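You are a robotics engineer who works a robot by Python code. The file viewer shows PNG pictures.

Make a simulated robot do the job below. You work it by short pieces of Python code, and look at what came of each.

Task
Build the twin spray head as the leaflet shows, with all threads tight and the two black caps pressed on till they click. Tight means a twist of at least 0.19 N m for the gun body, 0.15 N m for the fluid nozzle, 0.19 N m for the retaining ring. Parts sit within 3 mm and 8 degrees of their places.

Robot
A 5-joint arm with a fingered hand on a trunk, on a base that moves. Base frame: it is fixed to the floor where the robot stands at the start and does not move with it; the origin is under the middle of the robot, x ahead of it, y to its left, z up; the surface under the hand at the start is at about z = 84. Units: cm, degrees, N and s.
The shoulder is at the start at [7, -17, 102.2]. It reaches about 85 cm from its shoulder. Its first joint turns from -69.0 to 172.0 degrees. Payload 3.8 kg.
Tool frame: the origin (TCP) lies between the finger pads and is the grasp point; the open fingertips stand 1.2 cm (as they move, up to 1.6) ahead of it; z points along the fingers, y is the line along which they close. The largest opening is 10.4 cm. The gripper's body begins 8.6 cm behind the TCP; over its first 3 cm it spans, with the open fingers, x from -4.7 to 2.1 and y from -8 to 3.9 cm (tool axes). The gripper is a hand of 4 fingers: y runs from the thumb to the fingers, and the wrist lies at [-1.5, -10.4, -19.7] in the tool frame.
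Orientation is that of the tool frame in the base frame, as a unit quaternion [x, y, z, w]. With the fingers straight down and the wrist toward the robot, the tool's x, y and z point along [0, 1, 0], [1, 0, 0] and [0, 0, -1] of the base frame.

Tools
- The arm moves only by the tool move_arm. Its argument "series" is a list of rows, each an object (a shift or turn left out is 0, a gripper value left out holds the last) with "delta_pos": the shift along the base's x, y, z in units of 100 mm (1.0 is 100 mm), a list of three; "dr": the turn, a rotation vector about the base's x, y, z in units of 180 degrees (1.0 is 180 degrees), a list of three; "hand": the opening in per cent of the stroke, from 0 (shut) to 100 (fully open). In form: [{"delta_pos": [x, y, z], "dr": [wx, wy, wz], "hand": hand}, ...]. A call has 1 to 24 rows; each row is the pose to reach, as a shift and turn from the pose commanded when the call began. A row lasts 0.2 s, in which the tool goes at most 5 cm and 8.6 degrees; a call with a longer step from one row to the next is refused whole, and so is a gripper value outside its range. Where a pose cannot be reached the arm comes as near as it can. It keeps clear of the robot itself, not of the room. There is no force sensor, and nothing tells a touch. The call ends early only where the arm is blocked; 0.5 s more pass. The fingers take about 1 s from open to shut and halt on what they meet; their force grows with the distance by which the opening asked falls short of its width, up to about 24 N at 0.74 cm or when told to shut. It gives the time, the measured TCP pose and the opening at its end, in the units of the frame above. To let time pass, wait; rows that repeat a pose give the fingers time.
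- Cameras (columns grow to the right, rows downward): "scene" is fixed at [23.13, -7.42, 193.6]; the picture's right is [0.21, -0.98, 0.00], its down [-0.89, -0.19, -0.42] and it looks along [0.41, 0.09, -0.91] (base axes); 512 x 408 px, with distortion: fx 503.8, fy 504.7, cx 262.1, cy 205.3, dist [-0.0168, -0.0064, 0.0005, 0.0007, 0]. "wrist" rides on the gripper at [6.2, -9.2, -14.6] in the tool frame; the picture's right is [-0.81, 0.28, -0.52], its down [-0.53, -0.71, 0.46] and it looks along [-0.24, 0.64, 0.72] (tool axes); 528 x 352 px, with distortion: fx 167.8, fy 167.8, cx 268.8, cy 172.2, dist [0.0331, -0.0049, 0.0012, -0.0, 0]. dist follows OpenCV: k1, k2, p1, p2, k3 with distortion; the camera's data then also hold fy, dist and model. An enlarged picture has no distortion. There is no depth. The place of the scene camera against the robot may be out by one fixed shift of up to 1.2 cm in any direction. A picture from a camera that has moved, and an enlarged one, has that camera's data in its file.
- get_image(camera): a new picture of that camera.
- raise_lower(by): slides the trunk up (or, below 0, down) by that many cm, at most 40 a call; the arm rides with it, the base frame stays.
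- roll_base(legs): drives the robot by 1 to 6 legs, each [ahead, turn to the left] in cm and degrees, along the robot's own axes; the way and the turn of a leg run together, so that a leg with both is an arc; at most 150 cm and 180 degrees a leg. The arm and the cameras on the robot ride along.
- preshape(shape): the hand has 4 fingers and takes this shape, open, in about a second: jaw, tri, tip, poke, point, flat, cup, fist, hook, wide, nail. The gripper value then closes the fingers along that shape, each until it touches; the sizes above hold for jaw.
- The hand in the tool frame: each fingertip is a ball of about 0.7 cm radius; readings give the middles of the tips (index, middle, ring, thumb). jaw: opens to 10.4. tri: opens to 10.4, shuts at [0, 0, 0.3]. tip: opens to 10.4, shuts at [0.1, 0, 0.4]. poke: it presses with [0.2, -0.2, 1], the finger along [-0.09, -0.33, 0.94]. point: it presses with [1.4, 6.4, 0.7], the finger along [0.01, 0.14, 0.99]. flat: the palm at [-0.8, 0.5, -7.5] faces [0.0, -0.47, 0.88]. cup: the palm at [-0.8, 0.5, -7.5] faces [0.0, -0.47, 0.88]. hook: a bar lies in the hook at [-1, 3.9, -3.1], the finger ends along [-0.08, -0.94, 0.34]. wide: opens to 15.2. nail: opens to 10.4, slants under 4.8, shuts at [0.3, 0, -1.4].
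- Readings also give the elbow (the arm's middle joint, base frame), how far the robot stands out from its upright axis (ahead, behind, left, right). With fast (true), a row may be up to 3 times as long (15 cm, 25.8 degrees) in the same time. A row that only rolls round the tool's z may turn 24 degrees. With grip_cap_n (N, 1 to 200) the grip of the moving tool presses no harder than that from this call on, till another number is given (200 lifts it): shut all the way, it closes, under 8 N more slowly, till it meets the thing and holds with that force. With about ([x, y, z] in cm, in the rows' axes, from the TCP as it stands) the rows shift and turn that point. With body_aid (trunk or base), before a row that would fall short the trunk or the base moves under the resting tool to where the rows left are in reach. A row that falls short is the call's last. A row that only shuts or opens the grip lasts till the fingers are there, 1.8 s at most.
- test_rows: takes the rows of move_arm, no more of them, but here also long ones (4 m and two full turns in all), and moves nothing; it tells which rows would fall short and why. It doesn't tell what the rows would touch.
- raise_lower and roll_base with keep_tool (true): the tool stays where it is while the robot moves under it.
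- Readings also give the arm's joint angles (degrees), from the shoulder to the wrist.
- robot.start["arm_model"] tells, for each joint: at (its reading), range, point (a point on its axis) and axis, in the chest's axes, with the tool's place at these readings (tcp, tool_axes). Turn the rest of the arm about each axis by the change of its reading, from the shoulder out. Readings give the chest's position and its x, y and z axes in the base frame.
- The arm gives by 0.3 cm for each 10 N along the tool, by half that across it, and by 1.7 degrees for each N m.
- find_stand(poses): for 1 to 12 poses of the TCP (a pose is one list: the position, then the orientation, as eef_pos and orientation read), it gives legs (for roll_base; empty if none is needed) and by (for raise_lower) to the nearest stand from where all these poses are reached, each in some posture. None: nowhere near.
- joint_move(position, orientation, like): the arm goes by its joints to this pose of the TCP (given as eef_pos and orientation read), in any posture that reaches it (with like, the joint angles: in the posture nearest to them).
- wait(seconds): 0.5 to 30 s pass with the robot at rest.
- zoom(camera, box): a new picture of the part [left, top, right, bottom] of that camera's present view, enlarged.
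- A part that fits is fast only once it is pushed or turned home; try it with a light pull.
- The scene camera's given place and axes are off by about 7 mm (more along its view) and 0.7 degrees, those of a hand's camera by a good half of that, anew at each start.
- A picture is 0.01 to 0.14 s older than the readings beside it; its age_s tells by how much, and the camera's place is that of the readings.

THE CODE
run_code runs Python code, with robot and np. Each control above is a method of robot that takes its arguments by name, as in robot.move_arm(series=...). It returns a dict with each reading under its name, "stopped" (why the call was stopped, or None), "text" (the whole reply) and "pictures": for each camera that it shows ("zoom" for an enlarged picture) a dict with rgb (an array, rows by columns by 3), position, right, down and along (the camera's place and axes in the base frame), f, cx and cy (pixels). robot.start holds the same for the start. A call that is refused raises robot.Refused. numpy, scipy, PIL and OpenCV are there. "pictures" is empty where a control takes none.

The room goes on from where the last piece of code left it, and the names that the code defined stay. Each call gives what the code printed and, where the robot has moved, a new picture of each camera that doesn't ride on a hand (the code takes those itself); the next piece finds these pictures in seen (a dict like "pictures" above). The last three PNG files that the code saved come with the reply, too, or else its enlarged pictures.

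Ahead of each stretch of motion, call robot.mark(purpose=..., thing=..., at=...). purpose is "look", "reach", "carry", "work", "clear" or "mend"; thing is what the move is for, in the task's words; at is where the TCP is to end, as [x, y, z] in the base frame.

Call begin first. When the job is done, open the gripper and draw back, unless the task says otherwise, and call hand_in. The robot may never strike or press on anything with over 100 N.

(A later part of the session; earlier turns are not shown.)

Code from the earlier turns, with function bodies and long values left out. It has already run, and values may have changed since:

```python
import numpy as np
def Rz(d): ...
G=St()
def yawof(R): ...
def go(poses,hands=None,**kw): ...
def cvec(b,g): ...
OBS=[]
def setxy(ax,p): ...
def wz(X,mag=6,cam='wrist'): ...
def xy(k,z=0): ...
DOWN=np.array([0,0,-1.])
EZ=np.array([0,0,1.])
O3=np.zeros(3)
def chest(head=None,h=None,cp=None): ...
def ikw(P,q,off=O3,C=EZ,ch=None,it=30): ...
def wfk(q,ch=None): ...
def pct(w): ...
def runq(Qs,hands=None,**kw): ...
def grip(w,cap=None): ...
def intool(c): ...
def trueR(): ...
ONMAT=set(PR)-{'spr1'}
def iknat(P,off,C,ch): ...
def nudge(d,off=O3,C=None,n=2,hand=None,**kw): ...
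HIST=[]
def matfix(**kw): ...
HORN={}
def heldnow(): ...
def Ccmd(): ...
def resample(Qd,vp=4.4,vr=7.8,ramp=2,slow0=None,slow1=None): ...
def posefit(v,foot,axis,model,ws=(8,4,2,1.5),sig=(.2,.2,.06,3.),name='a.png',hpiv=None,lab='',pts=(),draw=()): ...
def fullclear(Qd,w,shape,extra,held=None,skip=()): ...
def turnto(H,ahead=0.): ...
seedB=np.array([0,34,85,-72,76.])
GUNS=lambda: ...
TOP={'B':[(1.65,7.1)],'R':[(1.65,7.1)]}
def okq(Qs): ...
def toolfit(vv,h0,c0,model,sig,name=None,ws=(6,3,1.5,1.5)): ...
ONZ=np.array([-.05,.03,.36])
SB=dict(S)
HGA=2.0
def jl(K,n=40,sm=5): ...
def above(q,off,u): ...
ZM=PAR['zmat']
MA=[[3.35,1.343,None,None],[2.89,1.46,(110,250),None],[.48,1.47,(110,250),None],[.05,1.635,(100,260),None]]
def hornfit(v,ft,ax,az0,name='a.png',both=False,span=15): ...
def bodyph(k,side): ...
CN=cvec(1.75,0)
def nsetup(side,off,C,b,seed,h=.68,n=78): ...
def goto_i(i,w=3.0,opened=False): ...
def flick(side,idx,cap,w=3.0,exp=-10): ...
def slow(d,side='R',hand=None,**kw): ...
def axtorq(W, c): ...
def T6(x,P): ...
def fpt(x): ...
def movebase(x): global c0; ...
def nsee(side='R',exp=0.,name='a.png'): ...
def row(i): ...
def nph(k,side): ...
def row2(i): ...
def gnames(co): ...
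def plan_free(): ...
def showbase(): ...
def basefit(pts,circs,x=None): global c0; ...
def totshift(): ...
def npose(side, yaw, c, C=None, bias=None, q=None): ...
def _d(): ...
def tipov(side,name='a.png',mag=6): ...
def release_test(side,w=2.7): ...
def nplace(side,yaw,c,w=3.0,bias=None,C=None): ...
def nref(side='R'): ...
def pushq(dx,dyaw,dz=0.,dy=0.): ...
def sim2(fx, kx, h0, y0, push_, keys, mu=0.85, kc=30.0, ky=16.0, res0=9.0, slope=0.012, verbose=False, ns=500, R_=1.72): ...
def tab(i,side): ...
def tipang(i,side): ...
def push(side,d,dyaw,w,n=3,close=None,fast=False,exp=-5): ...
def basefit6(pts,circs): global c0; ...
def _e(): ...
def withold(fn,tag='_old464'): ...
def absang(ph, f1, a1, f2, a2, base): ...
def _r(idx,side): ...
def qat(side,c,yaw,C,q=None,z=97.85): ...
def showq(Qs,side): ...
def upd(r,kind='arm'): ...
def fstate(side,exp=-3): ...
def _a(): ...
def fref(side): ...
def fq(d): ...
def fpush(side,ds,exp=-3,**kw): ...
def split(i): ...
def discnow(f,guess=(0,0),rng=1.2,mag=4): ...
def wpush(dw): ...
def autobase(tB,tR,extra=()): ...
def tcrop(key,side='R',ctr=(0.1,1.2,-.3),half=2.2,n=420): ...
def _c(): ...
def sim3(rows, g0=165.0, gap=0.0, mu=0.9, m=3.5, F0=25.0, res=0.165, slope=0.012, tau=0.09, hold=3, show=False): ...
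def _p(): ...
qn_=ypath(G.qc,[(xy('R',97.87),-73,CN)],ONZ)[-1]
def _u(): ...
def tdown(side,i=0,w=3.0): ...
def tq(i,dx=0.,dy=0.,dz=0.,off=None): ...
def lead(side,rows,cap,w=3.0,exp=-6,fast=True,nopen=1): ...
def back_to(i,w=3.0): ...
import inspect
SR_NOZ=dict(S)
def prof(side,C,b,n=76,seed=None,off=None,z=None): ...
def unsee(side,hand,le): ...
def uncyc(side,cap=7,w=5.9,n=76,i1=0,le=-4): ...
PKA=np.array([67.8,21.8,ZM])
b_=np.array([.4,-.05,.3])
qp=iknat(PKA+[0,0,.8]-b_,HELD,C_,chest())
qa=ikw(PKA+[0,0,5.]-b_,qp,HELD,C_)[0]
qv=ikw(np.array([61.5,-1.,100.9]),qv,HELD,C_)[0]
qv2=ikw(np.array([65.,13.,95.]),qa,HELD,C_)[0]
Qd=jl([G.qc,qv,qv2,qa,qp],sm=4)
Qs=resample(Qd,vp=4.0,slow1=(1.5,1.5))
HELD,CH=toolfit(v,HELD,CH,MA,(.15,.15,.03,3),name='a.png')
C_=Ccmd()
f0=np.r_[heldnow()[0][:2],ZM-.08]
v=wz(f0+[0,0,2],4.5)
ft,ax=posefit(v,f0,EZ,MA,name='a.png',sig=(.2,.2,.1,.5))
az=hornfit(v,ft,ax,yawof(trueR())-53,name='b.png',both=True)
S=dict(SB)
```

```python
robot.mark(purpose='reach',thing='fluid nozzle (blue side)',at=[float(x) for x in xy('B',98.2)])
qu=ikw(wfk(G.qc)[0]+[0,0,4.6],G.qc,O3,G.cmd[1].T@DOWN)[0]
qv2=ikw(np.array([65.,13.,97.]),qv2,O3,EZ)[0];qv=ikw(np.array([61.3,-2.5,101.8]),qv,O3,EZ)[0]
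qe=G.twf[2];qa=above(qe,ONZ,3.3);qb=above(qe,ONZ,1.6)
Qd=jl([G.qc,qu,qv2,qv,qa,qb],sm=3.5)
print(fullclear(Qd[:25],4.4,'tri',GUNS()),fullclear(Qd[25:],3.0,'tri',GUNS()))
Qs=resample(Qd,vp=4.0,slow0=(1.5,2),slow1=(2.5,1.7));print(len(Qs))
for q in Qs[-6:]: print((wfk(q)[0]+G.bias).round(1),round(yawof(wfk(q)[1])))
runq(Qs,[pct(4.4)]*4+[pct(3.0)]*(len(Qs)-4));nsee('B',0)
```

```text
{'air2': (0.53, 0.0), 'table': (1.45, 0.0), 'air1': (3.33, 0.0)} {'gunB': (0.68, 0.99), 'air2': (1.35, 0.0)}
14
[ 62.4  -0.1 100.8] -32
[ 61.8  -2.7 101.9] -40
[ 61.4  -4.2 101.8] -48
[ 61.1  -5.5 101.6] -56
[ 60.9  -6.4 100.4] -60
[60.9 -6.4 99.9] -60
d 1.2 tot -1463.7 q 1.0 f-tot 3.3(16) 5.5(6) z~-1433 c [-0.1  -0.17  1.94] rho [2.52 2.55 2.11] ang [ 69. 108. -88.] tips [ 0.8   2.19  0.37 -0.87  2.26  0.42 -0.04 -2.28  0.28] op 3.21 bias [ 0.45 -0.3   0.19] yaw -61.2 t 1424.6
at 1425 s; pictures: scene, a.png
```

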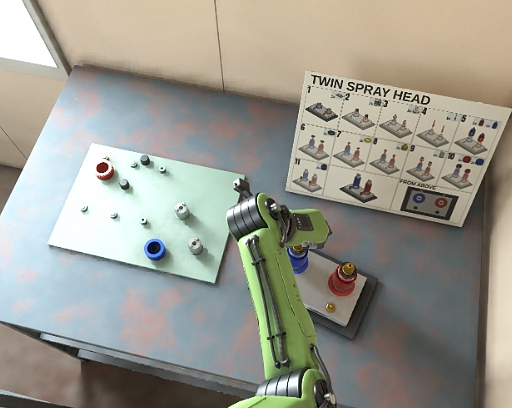

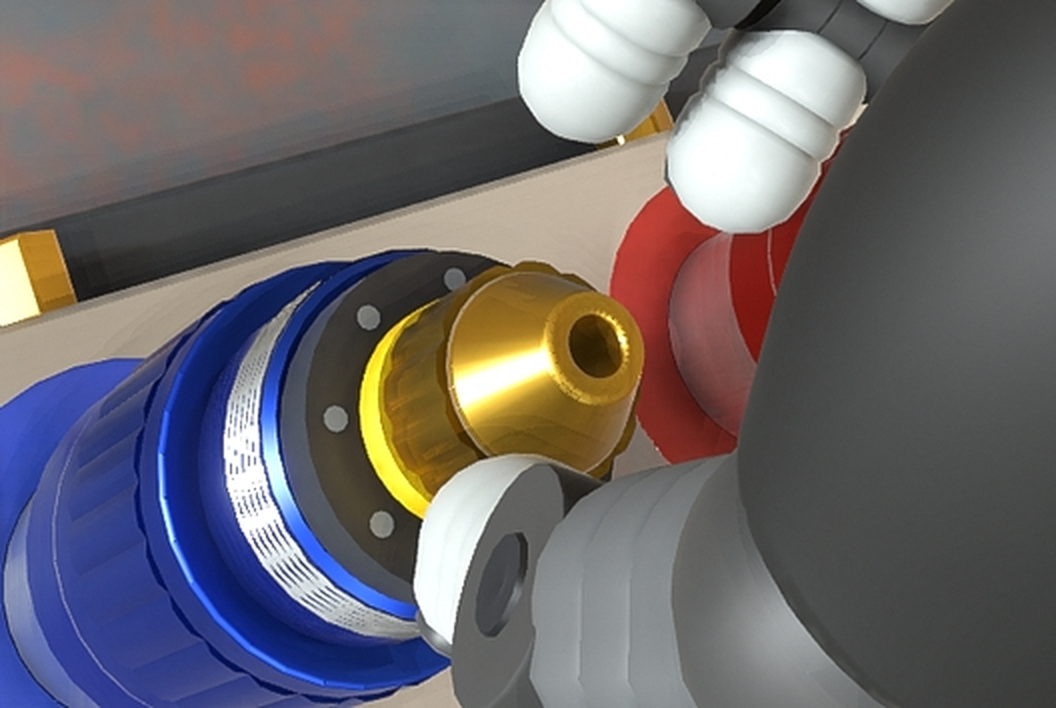

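```python
nsetup('B',ONZ,cvec(2.8,0),np.array([.37,-.2,.2]),seedB)
qe=G.twf[2];runq([(G.qc+qe)/2+(above(qe,ONZ,1.6)-G.qc)/2,qe*.9+.1*above(qe,ONZ,1.6),qe]);S['i']=2;nsee('B',0)
for r in [(24,-.45,0,-.05),(47,-.5,0,-.15),(68,-.45,0,-.15),(74,-.1,0,0)]:
    q=tq(*r);print(q.round(1),yawof(wfk(q)[1]).round(1))
```

```text
path 79 3.3 yaw0 -58.0 [  33.   28.   44. -111.  142.]
d -1.2 tot -1464.9 q 1.0 f-tot 4.9(17) -5.1(6) z~-1442 c [-0.12 -0.02  0.35] rho [2.39 2.4  2.26] ang [ 67. 108. -88.] tips [ 0.8   2.19  0.37 -0.87  2.26  0.42 -0.04 -2.28  0.28] op 3.21 bias [ 0.45 -0.21  0.16] yaw -60.8 t 1425.6
[  9.8  31.8  80.2 -98.8 101.9] -82.0
[  17.8   29.6   69.4 -107.   118.7] -105.0
[  26.9   27.9   55.  -111.2  134.7] -126.0
[  30.6   27.7   48.6 -111.1  139. ] -131.9
at 1426 s; pictures: scene, a.png
```

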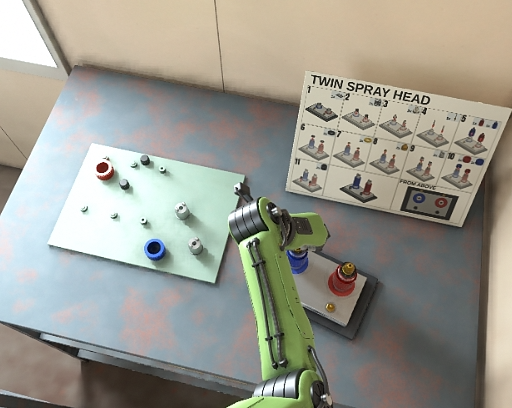

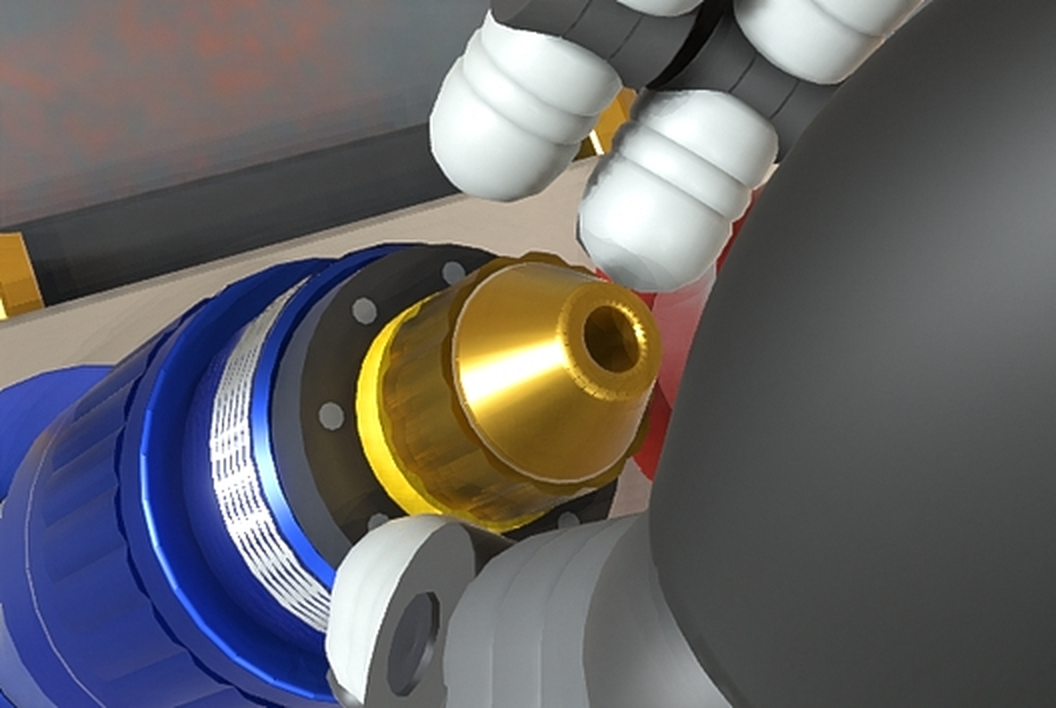

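```python
robot.mark(purpose='work',thing='fluid nozzle (blue side; tighten)',at=[float(x) for x in xy('B',98.2)])
def lead2(side,rows,cap,exp=-10,i=2):
    sv=(S['tot'],S['ph']);lead(side,rows,cap,exp=exp);c=intool(xy(side,97.85));S['tot'],S['ph']=sv
    ok=any(o['f']=='disc'+side and o['v']['key']==len(G.log) for o in OBS)
    if ok and np.linalg.norm(c[:2])<.5 and np.linalg.norm(G.bias[:2]-[.35,-.15])<.45:
        back_to(i);nsee(side,exp)
    else: print('check first')
LR=[(24,-.45,0,.0),(47,-.5,0,-.1),(68,-.45,0,-.1),(74,-.1,0,.03)]
lead2('B',LR,16,exp=-12)
```

```text
True dt 2.3 [ 0.6  0.2 -1.   0.2  0.2]
d -4.1 tot -1469.0 q 0.84 f-tot -5.0(13) -3.2(18) z~-1456 c [0.11 0.01 0.4 ] rho [2.05 2.08 2.03] ang [ 68. 118. -98.] tips [ 0.87  1.92  0.42 -0.86  1.85  0.32 -0.17 -2.    0.14] op 2.56 bias [ 0.34 -0.17  0.2 ] yaw -132.6 t 1427.9
d -3.6 tot -1468.5 q 1.0 f-tot 5.2(13) -3.9(6) z~-1448 c [-0.12  0.07  0.44] rho [2.36 2.2  2.34] ang [ 64. 109. -86.] tips [ 0.9   2.2   0.36 -0.85  2.14  0.33  0.04 -2.27  0.44] op 2.74 bias [ 0.43 -0.14  0.26] yaw -60.7 t 1430.6
at 1431 s; pictures: scene, a.png
```

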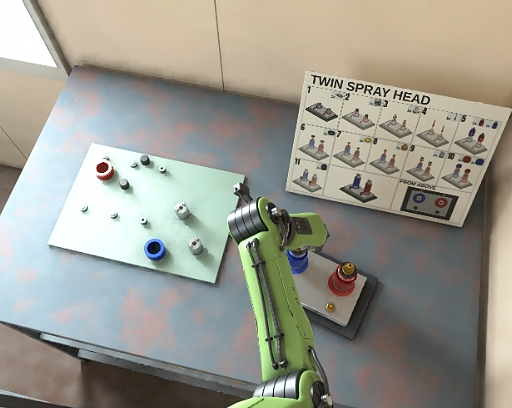

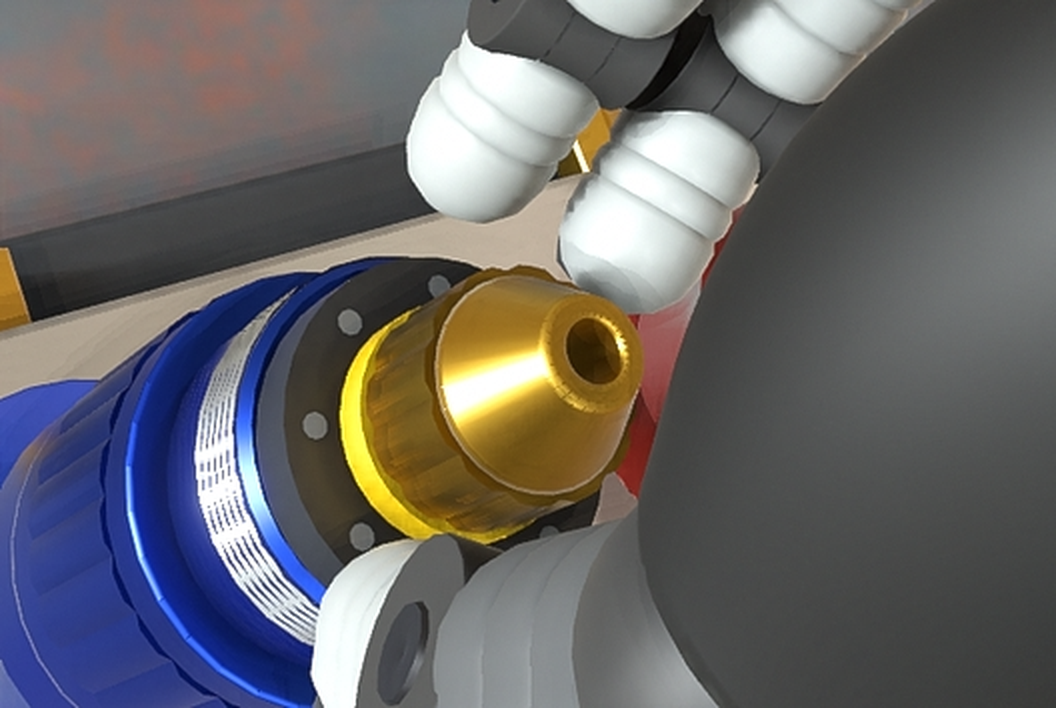

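```python
LR=[(24,-.45,0,-.05),(47,-.5,0,-.15),(68,-.45,0,-.15),(74,-.1,0,0)]
lead2('B',LR,16,exp=-8)
```

```text
True dt 2.1 [ 0.6  0.2 -0.7 -0.2  0.1]
d -1.8 tot -1470.3 q 0.86 f-tot 4.7(8) -4.4(11) z~-1451 c [0.26 0.04 0.51] rho [2.11 2.23 1.96] ang [  67.  122. -101.] tips [ 1.07  1.99  0.41 -0.93  1.92  0.37 -0.12 -1.88  0.2 ] op 2.44 bias [ 0.23 -0.07  0.32] yaw -132.5 t 1432.7
d -2.4 tot -1470.9 q 1.0 f-tot 5.2(13) -4.3(7) z~-1436 c [-0.13  0.06  0.43] rho [2.46 2.22 2.43] ang [ 64. 106. -87.] tips [ 0.93  2.28  0.45 -0.74  2.19  0.44 -0.01 -2.37  0.33] op 3.24 bias [ 0.42 -0.17  0.24] yaw -60.6 t 1435.4
at 1435 s; pictures: scene, a.png
```

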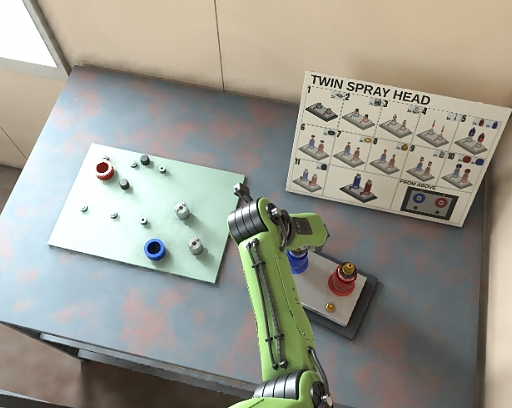

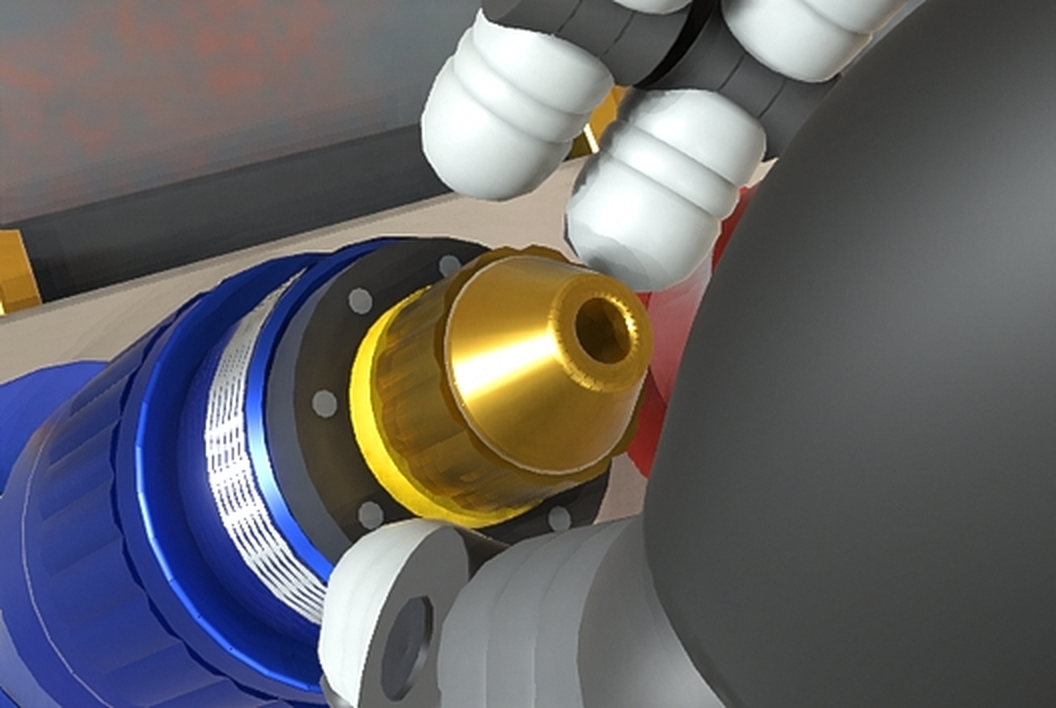

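```python
import linecache,re
ks=sorted([k for k in linecache.cache if re.fullmatch(r'code\d+',k)],key=lambda k:int(k[4:]))
print(ks[-1],len(ks))
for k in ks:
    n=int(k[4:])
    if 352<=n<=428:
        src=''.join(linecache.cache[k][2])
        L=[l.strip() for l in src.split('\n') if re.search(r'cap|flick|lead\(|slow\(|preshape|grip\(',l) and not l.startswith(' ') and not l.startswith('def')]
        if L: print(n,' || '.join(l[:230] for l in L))
```

```text
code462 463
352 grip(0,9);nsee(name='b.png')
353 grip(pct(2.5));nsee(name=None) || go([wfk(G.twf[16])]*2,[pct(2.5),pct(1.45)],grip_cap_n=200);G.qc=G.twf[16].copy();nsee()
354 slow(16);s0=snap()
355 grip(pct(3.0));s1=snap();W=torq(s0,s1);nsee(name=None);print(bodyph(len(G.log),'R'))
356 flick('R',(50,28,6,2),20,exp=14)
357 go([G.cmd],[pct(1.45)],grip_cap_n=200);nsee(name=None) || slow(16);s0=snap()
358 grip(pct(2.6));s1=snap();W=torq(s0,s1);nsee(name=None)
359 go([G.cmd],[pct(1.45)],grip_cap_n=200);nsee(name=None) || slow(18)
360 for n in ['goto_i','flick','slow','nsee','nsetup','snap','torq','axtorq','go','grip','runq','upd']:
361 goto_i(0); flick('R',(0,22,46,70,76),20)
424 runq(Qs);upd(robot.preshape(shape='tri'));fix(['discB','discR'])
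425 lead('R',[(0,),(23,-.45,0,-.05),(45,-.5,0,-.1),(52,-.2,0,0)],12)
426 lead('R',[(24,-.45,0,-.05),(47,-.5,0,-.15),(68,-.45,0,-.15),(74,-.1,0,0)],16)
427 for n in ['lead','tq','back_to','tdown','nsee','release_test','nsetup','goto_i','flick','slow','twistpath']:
at 1435 s; pictures: none, as the robot has not moved
```

```python
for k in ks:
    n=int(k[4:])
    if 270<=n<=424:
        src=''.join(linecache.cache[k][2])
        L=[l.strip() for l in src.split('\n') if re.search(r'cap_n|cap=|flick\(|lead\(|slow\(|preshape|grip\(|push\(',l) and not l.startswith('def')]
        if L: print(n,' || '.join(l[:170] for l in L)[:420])
print(type(G.log[-1]),G.log[-1].keys() if isinstance(G.log[-1],dict) else G.log[-1])
```

```text
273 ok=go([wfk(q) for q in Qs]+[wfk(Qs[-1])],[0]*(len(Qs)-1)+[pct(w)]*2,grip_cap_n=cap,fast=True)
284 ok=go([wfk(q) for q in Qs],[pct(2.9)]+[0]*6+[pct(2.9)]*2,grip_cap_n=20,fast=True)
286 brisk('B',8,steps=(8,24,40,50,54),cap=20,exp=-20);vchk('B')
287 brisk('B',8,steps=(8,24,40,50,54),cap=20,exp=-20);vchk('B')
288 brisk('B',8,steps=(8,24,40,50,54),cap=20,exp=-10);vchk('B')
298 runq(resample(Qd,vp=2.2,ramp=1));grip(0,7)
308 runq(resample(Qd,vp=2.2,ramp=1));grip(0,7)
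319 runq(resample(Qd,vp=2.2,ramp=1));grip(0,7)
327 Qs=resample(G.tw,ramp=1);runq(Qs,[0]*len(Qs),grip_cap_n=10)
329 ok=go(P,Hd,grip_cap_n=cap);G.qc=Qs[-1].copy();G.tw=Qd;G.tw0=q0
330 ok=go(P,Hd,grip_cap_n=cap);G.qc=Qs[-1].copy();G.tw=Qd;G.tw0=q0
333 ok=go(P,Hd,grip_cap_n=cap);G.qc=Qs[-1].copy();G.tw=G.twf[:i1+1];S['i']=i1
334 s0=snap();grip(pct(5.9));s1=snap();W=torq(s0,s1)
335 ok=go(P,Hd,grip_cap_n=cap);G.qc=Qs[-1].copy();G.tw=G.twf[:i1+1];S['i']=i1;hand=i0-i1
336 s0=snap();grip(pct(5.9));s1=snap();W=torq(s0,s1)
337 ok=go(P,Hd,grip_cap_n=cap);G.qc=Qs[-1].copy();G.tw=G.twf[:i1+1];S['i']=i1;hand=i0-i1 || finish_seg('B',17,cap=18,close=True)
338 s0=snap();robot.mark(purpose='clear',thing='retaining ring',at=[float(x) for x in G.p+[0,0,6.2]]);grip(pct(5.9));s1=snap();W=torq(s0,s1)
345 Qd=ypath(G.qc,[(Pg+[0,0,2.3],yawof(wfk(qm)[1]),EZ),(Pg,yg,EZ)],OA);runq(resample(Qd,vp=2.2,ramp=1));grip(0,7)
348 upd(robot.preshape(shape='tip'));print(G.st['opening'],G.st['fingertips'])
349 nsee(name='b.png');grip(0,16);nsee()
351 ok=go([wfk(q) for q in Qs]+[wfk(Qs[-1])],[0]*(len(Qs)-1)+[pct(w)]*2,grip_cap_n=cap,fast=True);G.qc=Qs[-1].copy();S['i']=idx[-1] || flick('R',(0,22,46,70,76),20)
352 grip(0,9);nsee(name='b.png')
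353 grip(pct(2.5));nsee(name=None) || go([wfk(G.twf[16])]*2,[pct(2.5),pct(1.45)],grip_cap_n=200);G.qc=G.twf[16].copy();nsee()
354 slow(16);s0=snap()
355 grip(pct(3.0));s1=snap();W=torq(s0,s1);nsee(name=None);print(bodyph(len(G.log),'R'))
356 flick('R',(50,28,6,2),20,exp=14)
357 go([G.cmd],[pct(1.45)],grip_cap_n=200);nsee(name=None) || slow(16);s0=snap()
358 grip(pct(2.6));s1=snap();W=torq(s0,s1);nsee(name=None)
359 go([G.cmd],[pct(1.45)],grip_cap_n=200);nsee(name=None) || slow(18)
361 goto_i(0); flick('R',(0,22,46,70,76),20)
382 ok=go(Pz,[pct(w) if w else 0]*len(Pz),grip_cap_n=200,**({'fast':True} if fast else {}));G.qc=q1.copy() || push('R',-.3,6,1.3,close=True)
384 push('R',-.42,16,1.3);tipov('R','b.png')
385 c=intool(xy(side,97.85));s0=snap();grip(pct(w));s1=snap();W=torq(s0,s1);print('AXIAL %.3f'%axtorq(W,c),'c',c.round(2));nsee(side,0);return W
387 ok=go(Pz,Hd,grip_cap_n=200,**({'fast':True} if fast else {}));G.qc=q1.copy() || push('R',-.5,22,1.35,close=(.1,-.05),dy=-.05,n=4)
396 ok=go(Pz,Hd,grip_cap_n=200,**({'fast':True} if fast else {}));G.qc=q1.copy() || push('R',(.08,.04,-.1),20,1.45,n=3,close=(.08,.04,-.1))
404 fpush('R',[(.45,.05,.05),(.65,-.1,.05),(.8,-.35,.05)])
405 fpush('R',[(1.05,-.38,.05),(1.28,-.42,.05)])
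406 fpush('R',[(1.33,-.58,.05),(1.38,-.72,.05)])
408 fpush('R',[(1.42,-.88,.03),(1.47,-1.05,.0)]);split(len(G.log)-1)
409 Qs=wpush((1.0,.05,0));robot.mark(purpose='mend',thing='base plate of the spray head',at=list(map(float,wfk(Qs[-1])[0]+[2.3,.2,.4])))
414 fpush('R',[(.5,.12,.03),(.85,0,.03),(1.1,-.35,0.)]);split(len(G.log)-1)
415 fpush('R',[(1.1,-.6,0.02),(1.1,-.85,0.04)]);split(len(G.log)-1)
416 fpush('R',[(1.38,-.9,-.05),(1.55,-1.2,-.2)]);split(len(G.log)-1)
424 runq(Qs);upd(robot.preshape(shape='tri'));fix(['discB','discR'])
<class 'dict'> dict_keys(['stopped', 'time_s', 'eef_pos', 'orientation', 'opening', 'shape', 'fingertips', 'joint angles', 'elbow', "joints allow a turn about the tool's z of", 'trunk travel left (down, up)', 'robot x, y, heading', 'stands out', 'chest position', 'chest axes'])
at 1435 s; pictures: none, as the robot has not moved
```

```python
LR=[(26,-.45,0,-.05),(50,-.5,0,-.15),(72,-.45,0,-.15),(76,-.1,0,0)]
lead2('B',LR,22,exp=-6)
```

```text
True dt 2.4 [ 0.8  0.3 -1.1  0.2 -0.1]
d -2.0 tot -1472.9 q 0.58 f-tot 3.4(15) 3.9(18) z~-1451 c [0.18 0.08 0.46] rho [2.1  2.25 2.33] ang [ 69. 118. -94.] tips [ 0.93  2.04  0.33 -0.88  2.07  0.46  0.02 -2.24  0.3 ] op 2.76 bias [ 0.29 -0.11  0.27] yaw -134.4 t 1437.8
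d -4.5 tot -1475.4 q 1.0 f-tot 4.7(11) -5.6(4) z~-1450 c [-0.18  0.06  0.46] rho [2.44 2.13 2.31] ang [ 64. 108. -85.] tips [ 0.9   2.24  0.41 -0.83  2.09  0.42  0.02 -2.24  0.3 ] op 2.83 bias [ 0.43 -0.17  0.27] yaw -60.5 t 1440.5
at 1440 s; pictures: scene, a.png
```

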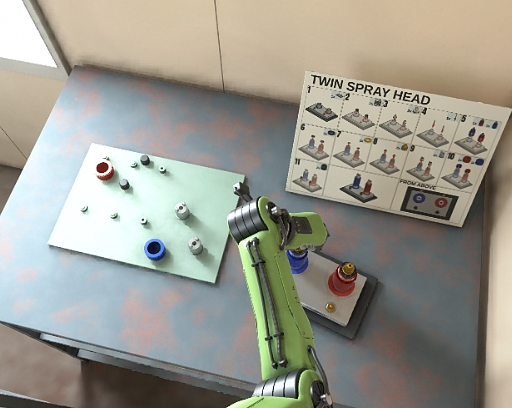

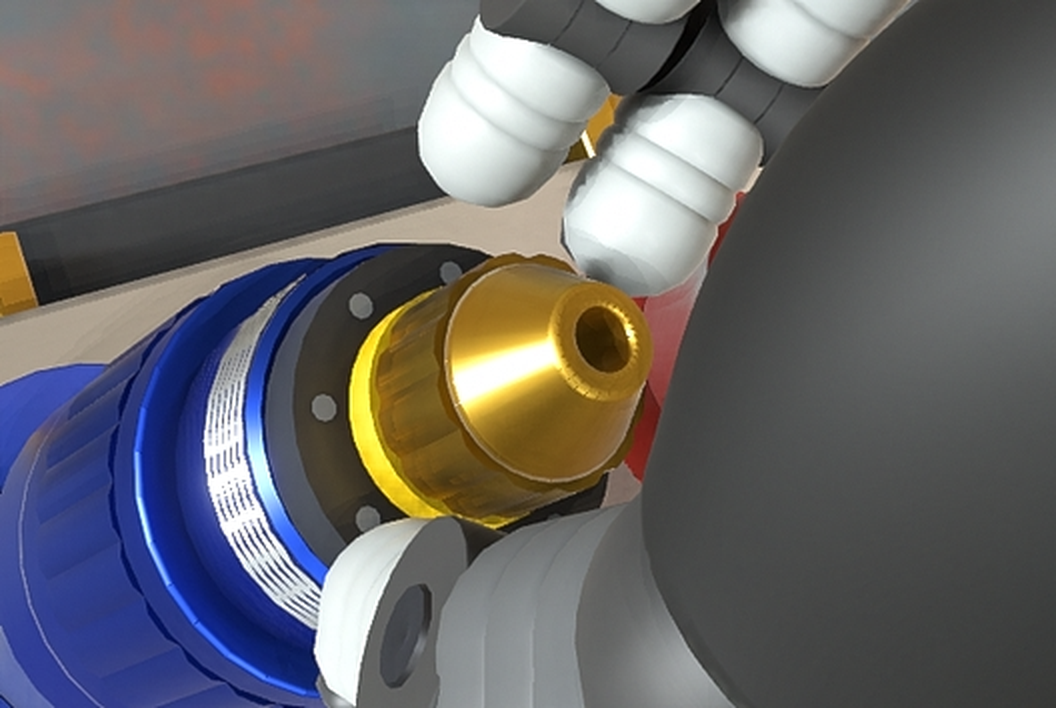

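```python
lead2('B',LR,24,exp=-5)
```

```text
True dt 2.2 [ 0.7  0.1 -0.9  0.2  0.4]
d 8.4 tot -1467.0 q 0.91 f-tot -2.3(20) -1.8(15) z~-1463 c [0.2  0.2  0.36] rho [2.19 2.28 2.72] ang [ 73. 117. -93.] tips [ 0.84  2.3   0.44 -0.85  2.23  0.34  0.07 -2.51  0.27] op 3.18 bias [ 0.32 -0.04  0.16] yaw -134.6 t 1442.7
d 8.2 tot -1467.2 q 1.0 f-tot -2.8(15) -1.5(7) z~-1429 c [-0.1   0.08  0.47] rho [2.32 2.27 2.35] ang [ 65. 109. -87.] tips [ 0.89  2.18  0.38 -0.85  2.23  0.34  0.   -2.26  0.26] op 3.04 bias [ 0.32 -0.2   0.27] yaw -60.8 t 1445.2
at 1445 s; pictures: scene, a.png
```

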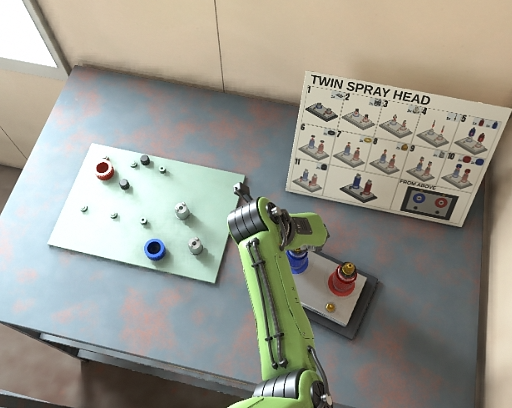

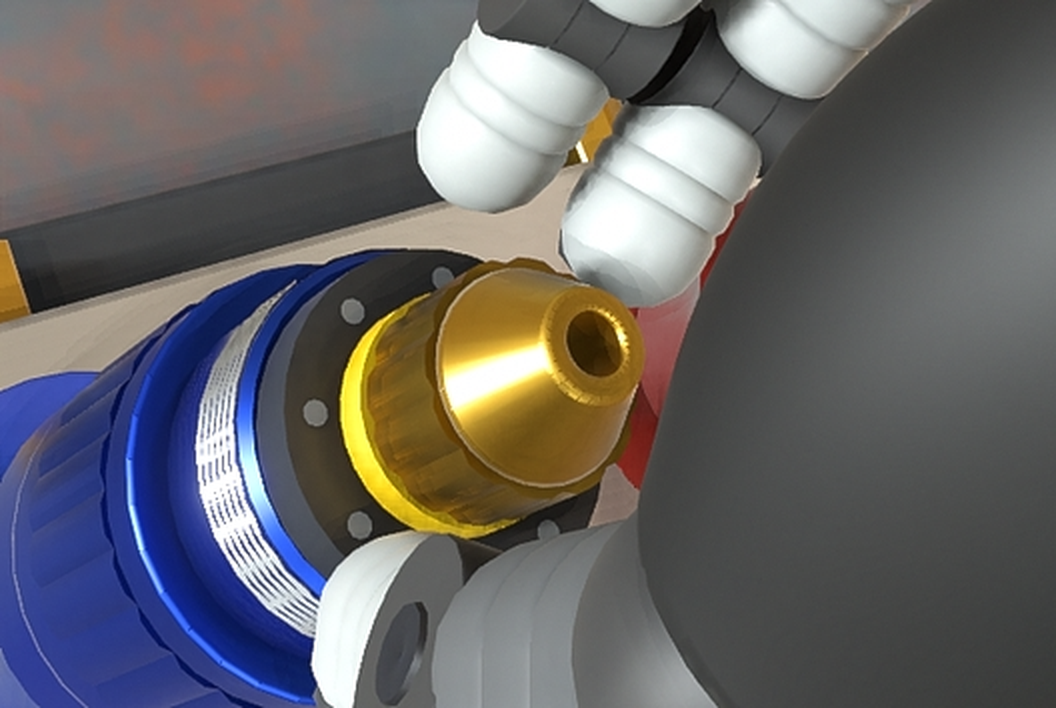

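```python
S['tot']-=30
lead2('B',LR,24,exp=-10)
```

```text
True dt 2.5 [ 0.8  0.2 -1.2  0.1  0. ]
d -3.1 tot -1500.3 q 0.81 f-tot -5.5(15) -4.3(16) z~-1453 c [0.16 0.15 0.37] rho [2.16 2.21 2.81] ang [ 70. 118. -92.] tips [ 0.89  2.18  0.38 -0.87  2.11  0.37  0.05 -2.66  0.32] op 2.86 bias [ 0.31 -0.1   0.15] yaw -134.4 t 1447.7
d -3.1 tot -1500.3 q 1.0 f-tot 5.2(15) 5.2(6) z~-1475 c [-0.21  0.01  0.41] rho [2.43 2.31 2.35] ang [ 63. 107. -86.] tips [ 0.89  2.18  0.38 -0.89  2.22  0.38 -0.06 -2.33  0.32] op 3.15 bias [ 0.41 -0.18  0.2 ] yaw -60.7 t 1450.3
at 1450 s; pictures: scene, a.png
```

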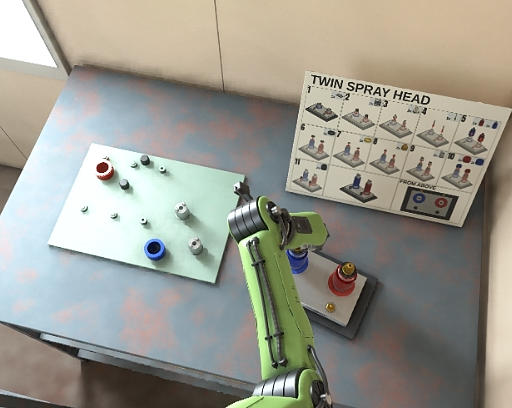

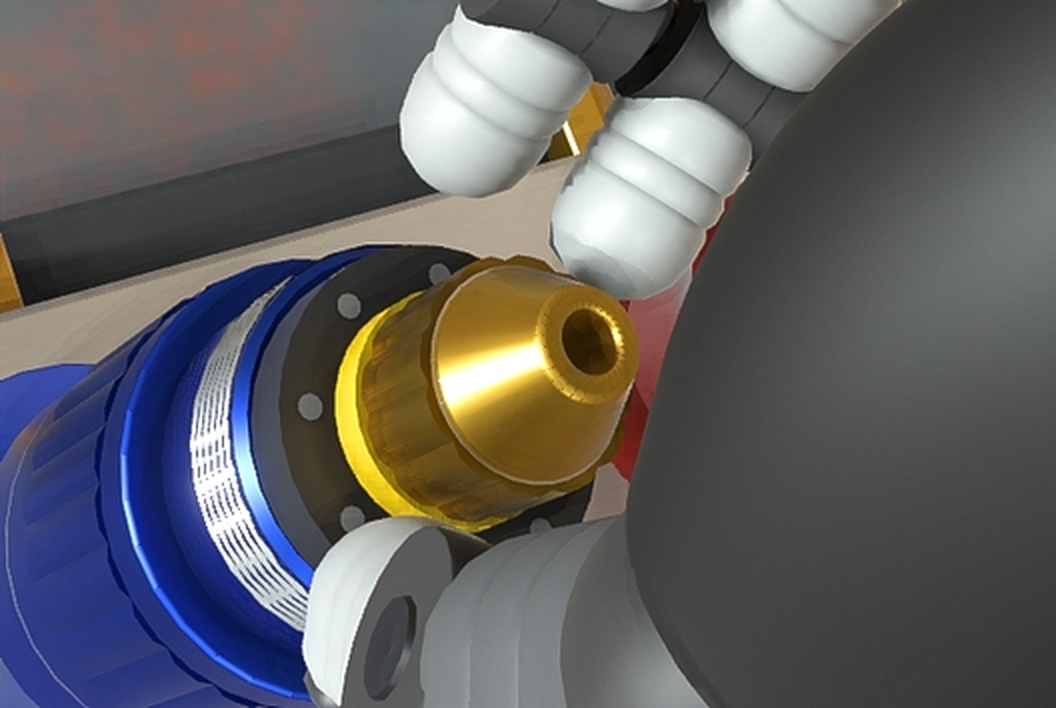

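```python
def hold(side,rows,cap=24):
    Qs=[tq(*r) for r in rows]
    ok=go([G.cmd]+[wfk(q) for q in Qs],[0]*(len(Qs)+1),grip_cap_n=cap);G.qc=Qs[-1].copy();S['i']=rows[-1][0];nsee(side,-2)
hold('B',[(9,-.1,0,-.02),(17,-.2,0,-.04),(25,-.25,0,-.06),(33,-.25,0,-.08),(40,-.25,0,-.08)])
W=release_test('B',3.0)
```

```text
d -2.1 tot -1502.4 q 1.0 f-tot 2.0(13) -0.9(1) z~-1622 c [-0.59  0.62  0.96] rho [1.39 1.39 1.09] ang [-20. 118. -60.] tips [ 0.72  0.14  0.09 -1.23  1.85  0.61 -0.04 -0.33 -0.22] op 0.94 bias [1.1  0.18 0.87] yaw -97.9 t 1452.5
opening 3.1 [[0.82, 2.26, 0.38], [-0.91, 2.21, 0.39], [-2.46, -0.7, -5.53], [-0.02, -2.28, 0.33]]
rot [-0.166  0.915 -0.93 ] +- [0.036 0.034 0.014] tcp shift [-0.727 -0.161 -0.697] inl [0, 5, 0, 0, 0, 28, 15, 23] of 78 | readings [-0.16  0.84 -0.54] [-0.14  0.78 -0.57] [-0.73 -0.21 -0.88]
wrench on hand [48.451 10.751 23.249  0.098 -0.538  0.547] proj [48.581 10.94  23.154 -0.034 -0.53   0.554] F tool [ 46.5 -19.9 -21.5] n [-1.    0.06  0.05]
AXIAL 0.412 c [-0.59  0.62  0.96]
d 0.6 tot -1501.8 q 1.0 f-tot 4.8(21) 5.4(9) z~-1462 c [0.14 0.31 0.34] rho [2.07 2.17 2.59] ang [ 71. 119. -93.] tips [ 0.82  2.26  0.38 -0.91  2.21  0.39 -0.02 -2.28  0.33] op 3.1 bias [0.36 0.03 0.22] yaw -98.4 t 1454.1
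at 1454 s; pictures: scene, a.png
```

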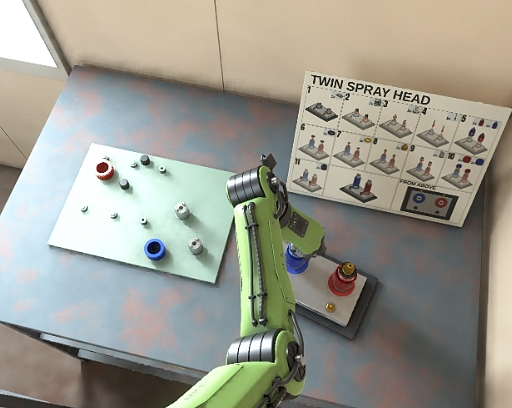

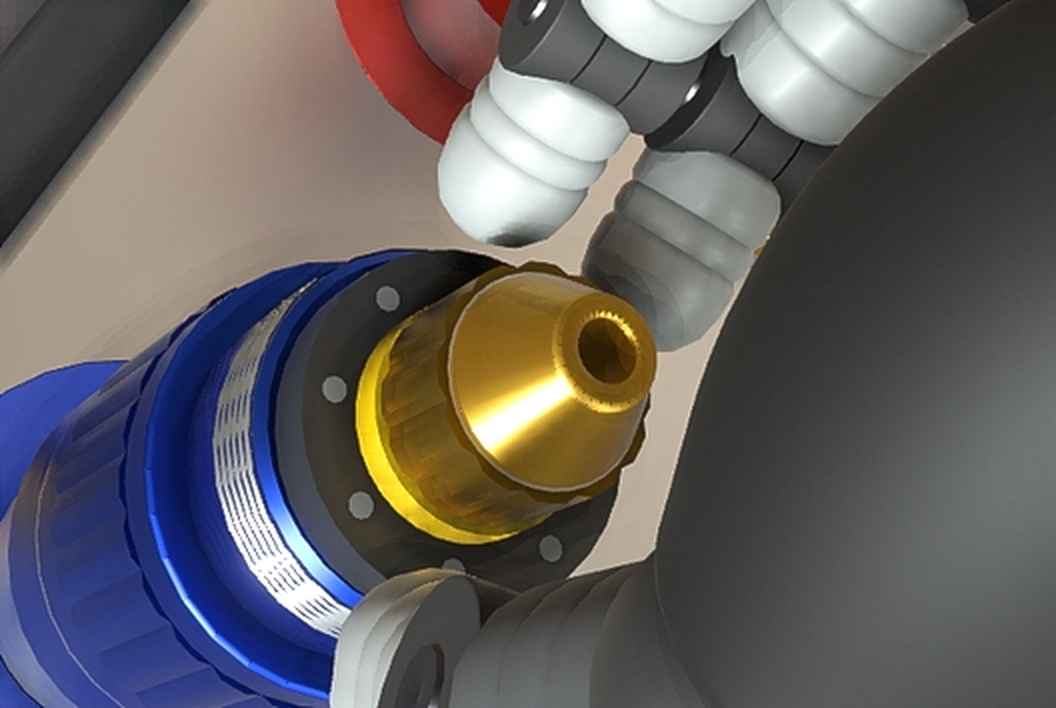

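```python
SB_NOZ=dict(S)
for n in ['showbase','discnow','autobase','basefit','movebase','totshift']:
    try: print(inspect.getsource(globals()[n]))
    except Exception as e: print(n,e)
print([(o['f'],o['v']['key'],round(o['rms'],2)) for o in OBS if o['v']['key']>=len(G.log)-1])
for h in HIST[-14:]: print(h[0],(h[4]-h[3]).round(2),h[1].round())
showbase()
```

```text
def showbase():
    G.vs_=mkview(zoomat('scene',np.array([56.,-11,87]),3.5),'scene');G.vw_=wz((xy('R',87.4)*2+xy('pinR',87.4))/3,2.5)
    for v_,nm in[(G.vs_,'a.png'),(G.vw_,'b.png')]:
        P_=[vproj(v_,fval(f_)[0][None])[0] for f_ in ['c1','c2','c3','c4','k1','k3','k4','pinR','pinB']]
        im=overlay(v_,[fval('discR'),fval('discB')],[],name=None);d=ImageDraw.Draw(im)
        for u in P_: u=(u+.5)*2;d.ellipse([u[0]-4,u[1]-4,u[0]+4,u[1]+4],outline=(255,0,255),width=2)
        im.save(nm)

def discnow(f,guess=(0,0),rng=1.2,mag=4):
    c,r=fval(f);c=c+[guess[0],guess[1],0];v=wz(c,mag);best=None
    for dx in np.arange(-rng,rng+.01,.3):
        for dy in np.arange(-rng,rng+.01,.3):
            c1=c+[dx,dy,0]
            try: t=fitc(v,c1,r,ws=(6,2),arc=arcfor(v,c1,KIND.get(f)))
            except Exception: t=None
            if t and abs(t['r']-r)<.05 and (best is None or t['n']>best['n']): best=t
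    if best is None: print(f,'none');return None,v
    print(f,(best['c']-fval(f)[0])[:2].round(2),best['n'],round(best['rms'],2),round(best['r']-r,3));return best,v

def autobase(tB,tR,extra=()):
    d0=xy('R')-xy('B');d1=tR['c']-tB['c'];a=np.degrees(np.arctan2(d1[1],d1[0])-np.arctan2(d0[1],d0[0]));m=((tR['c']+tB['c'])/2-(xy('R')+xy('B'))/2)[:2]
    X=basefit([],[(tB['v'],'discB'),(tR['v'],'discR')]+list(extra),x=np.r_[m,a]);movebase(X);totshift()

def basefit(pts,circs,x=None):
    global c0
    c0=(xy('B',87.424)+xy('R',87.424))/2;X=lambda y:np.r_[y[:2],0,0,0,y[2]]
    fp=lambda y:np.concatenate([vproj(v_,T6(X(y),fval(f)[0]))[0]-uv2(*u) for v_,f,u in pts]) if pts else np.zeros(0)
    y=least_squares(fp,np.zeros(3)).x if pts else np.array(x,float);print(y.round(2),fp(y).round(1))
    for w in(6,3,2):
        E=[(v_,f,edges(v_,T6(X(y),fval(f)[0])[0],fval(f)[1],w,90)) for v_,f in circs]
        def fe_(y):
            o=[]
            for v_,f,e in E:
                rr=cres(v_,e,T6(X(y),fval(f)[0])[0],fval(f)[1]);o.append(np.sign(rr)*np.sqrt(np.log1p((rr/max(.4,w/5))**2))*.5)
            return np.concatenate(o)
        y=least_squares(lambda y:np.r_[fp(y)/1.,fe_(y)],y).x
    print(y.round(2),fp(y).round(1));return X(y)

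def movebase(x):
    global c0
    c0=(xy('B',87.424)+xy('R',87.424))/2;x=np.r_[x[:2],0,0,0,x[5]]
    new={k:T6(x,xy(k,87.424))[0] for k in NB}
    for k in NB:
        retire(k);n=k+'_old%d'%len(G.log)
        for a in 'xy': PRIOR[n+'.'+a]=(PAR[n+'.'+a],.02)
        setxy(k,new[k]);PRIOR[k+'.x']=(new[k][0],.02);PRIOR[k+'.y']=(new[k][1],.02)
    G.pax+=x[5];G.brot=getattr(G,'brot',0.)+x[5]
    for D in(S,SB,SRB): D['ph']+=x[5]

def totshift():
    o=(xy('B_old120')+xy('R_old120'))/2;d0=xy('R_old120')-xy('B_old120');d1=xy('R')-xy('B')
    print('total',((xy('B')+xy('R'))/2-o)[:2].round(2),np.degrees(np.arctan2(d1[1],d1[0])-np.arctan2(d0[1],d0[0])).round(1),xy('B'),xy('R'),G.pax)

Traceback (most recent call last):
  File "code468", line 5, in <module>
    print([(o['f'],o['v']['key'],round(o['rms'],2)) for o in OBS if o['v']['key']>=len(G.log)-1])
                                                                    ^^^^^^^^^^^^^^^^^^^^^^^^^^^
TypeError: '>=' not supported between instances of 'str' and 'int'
at 1454 s; pictures: none, as the robot has not moved
```

```python
for h in HIST[-12:]: print(h[0],(h[4]-h[3]).round(2),h[1].round())
showbase()
```

```text
528 [ 0.34 -0.17  0.2 ] [  31.   28.   49. -111.  139.]
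529 [ 0.43 -0.14  0.26] [  4.  34.  87. -88.  86.]
530 [ 0.23 -0.07  0.32] [  31.   28.   49. -111.  139.]
531 [ 0.42 -0.17  0.24] [  4.  34.  87. -88.  86.]
532 [ 0.29 -0.11  0.27] [  32.   28.   47. -111.  140.]
533 [ 0.43 -0.17  0.27] [  4.  34.  87. -88.  86.]
534 [ 0.32 -0.04  0.16] [  32.   28.   47. -111.  140.]
535 [ 0.32 -0.2   0.27] [  4.  34.  87. -88.  86.]
536 [ 0.31 -0.1   0.15] [  32.   28.   47. -111.  140.]
537 [ 0.41 -0.18  0.2 ] [  4.  34.  87. -88.  86.]
538 [1.1  0.18 0.87] [  16.   30.   73. -105.  113.]
539 [0.36 0.03 0.22] [  16.   30.   73. -105.  113.]
at 1454 s; pictures: a.png, b.png
```

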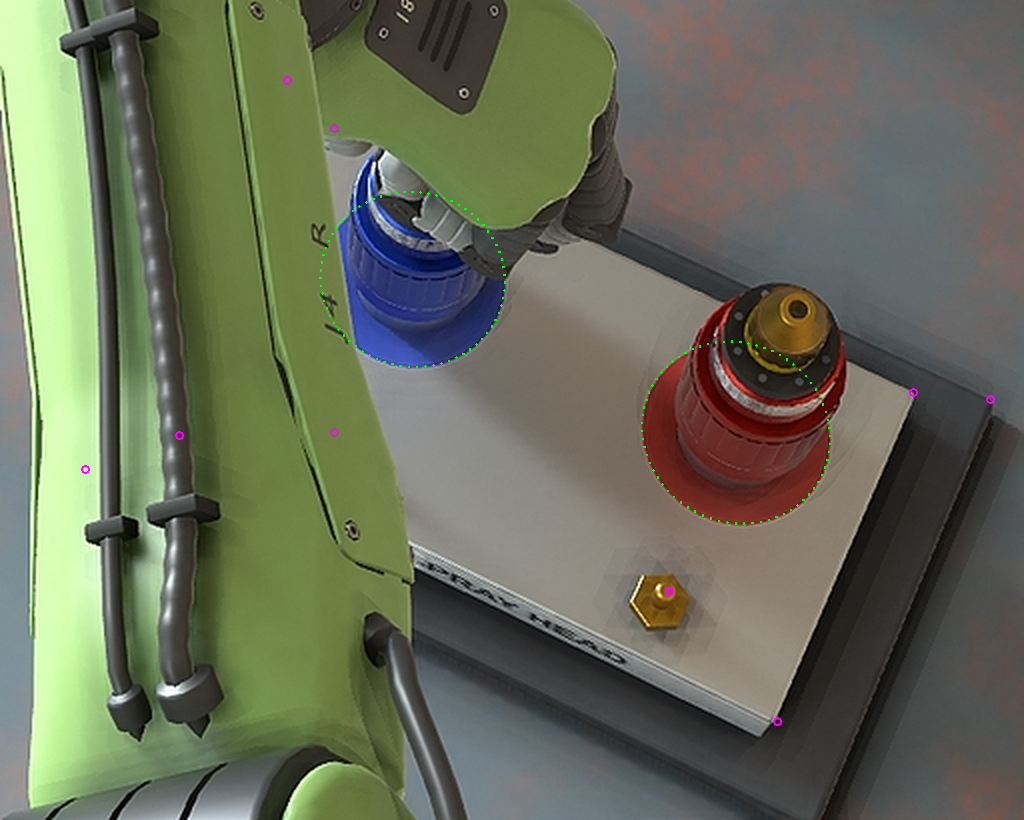

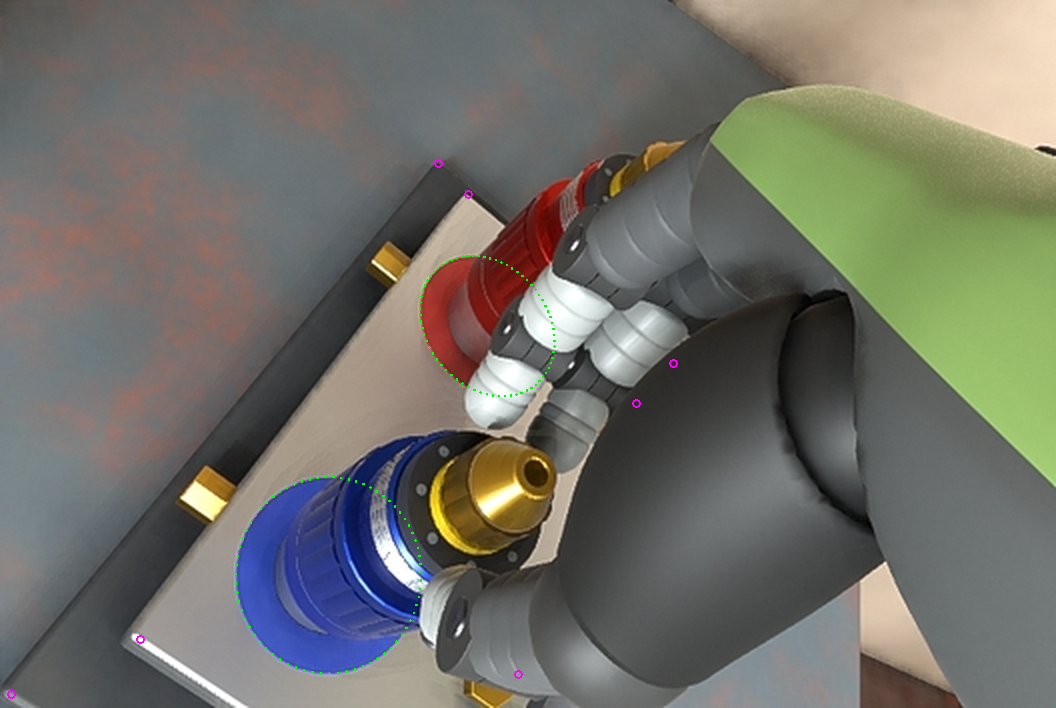

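```python
S=dict(SR_NOZ);sv=(G.head,G.cR.copy());G.head=19.5;G.cR=Rz(19.5);twB=G.twf.copy()
try:
    nsetup('R',ONZ,CN,np.array([.28,-.1,.28]),qn_);qa=above(G.twf[2],ONZ,3.5);print(qa.round(1),wfk(qa)[0],yawof(wfk(qa)[1]))
finally: G.head,G.cR=sv
qu=above(G.qc,ONZ,2.4);Qd=jl([G.qc,qu,qa],sm=3);Qs=resample(Qd,vp=3.)
print([(wfk(q)[0]+G.bias).round(1).tolist() for q in Qs],fullclear(Qd,3.0,'tri',GUNS()))
robot.mark(purpose='reach',thing='fluid nozzle (red side)',at=[float(x) for x in xy('R',98.2)])
runq(Qs);turnto(19.5);nsee('R',0)
```

```text
path 79 2.6 yaw0 -69.8 [  41.   30.   29. -104.  141.]
[  5.6  37.   87.8 -93.5  87.4] [ 57.602 -16.776 101.449] -71.80661106078992
[[60.7, -6.0, 99.2], [60.9, -6.3, 100.5], [61.3, -6.9, 100.8], [61.7, -7.4, 101.0], [62.0, -7.8, 101.3], [62.1, -8.0, 101.5], [62.2, -8.1, 101.6], [62.2, -8.1, 101.7]] {'gunB': (-0.0, 0.0)}
base [  0.99   16.51  148.311] 19.34 t 1457.5 q-qc [ 0.86  0.06 -0.69 -0.23  0.14]
d 0.7 tot -1488.1 q 1.0 f-tot -3.6(11) -1.7(7) z~-1455 c [ 0.14 -0.16  3.89] rho [2.5  2.59 2.12] ang [ 72. 114. -94.] tips [ 0.89  2.22  0.44 -0.91  2.21  0.39 -0.02 -2.28  0.33] op 2.95 bias [ 0.42 -0.12  0.29] yaw -72.7 t 1457.5
at 1458 s; pictures: scene, a.png
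```

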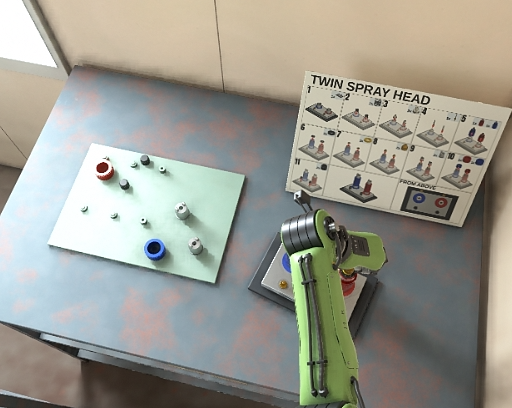

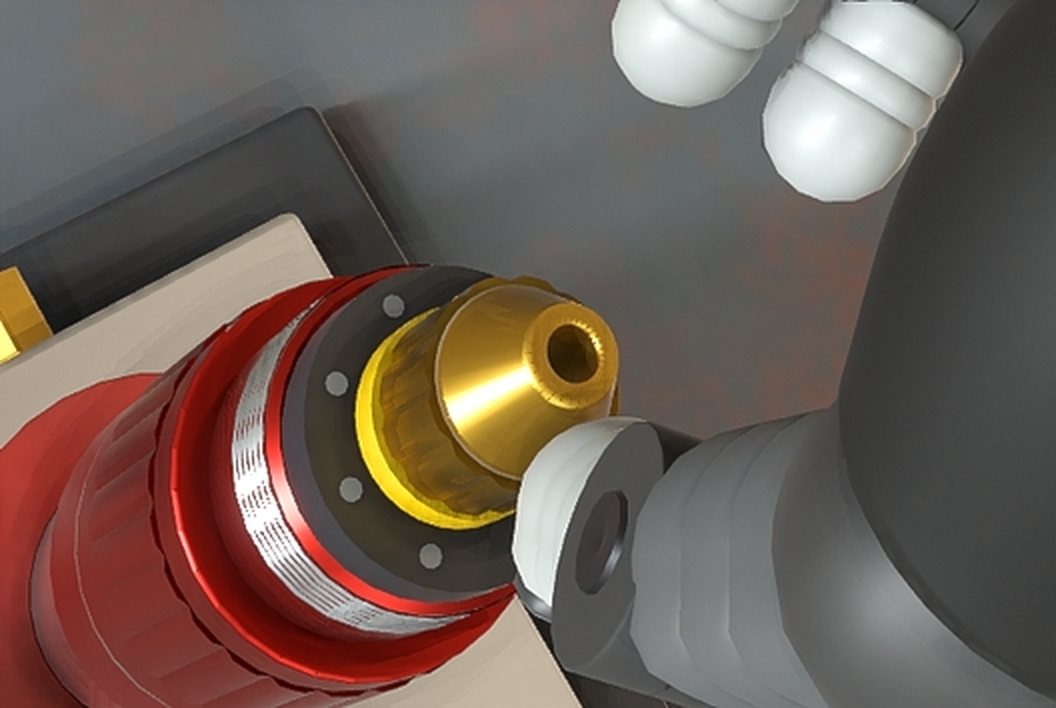

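```python
nsetup('R',ONZ,CN,np.array([.32,-.12,.25]),qn_)
qe=G.twf[2];Qd=jl([G.qc,above(qe,ONZ,1.8),qe],sm=2);runq(resample(Qd,vp=1.8,ramp=1));S['i']=2;nsee('R',0)
for r in LR:
    q=tq(*r);print(q.round(1),yawof(wfk(q)[1]).round(1))
```

```text
path 79 2.9 yaw0 -68.3 [  39.   29.   32. -104.  140.]
d -0.4 tot -1488.5 q 0.98 f-tot -2.3(12) -0.7(6) z~-1454 c [-0.18  0.01  0.41] rho [2.46 2.32 2.29] ang [ 64. 108. -86.] tips [ 0.89  2.22  0.44 -0.91  2.21  0.39 -0.02 -2.28  0.33] op 2.95 bias [ 0.45 -0.1   0.28] yaw -70.9 t 1458.7
[ 13.1  32.8  73.9 -97.3 103.1] -94.3
[  22.4   30.6   60.7 -104.7  120.2] -118.3
[  34.    29.2   41.2 -106.4  136.4] -140.3
[  37.5   29.3   35.  -105.1  138.8] -144.3
at 1459 s; pictures: scene, a.png
```

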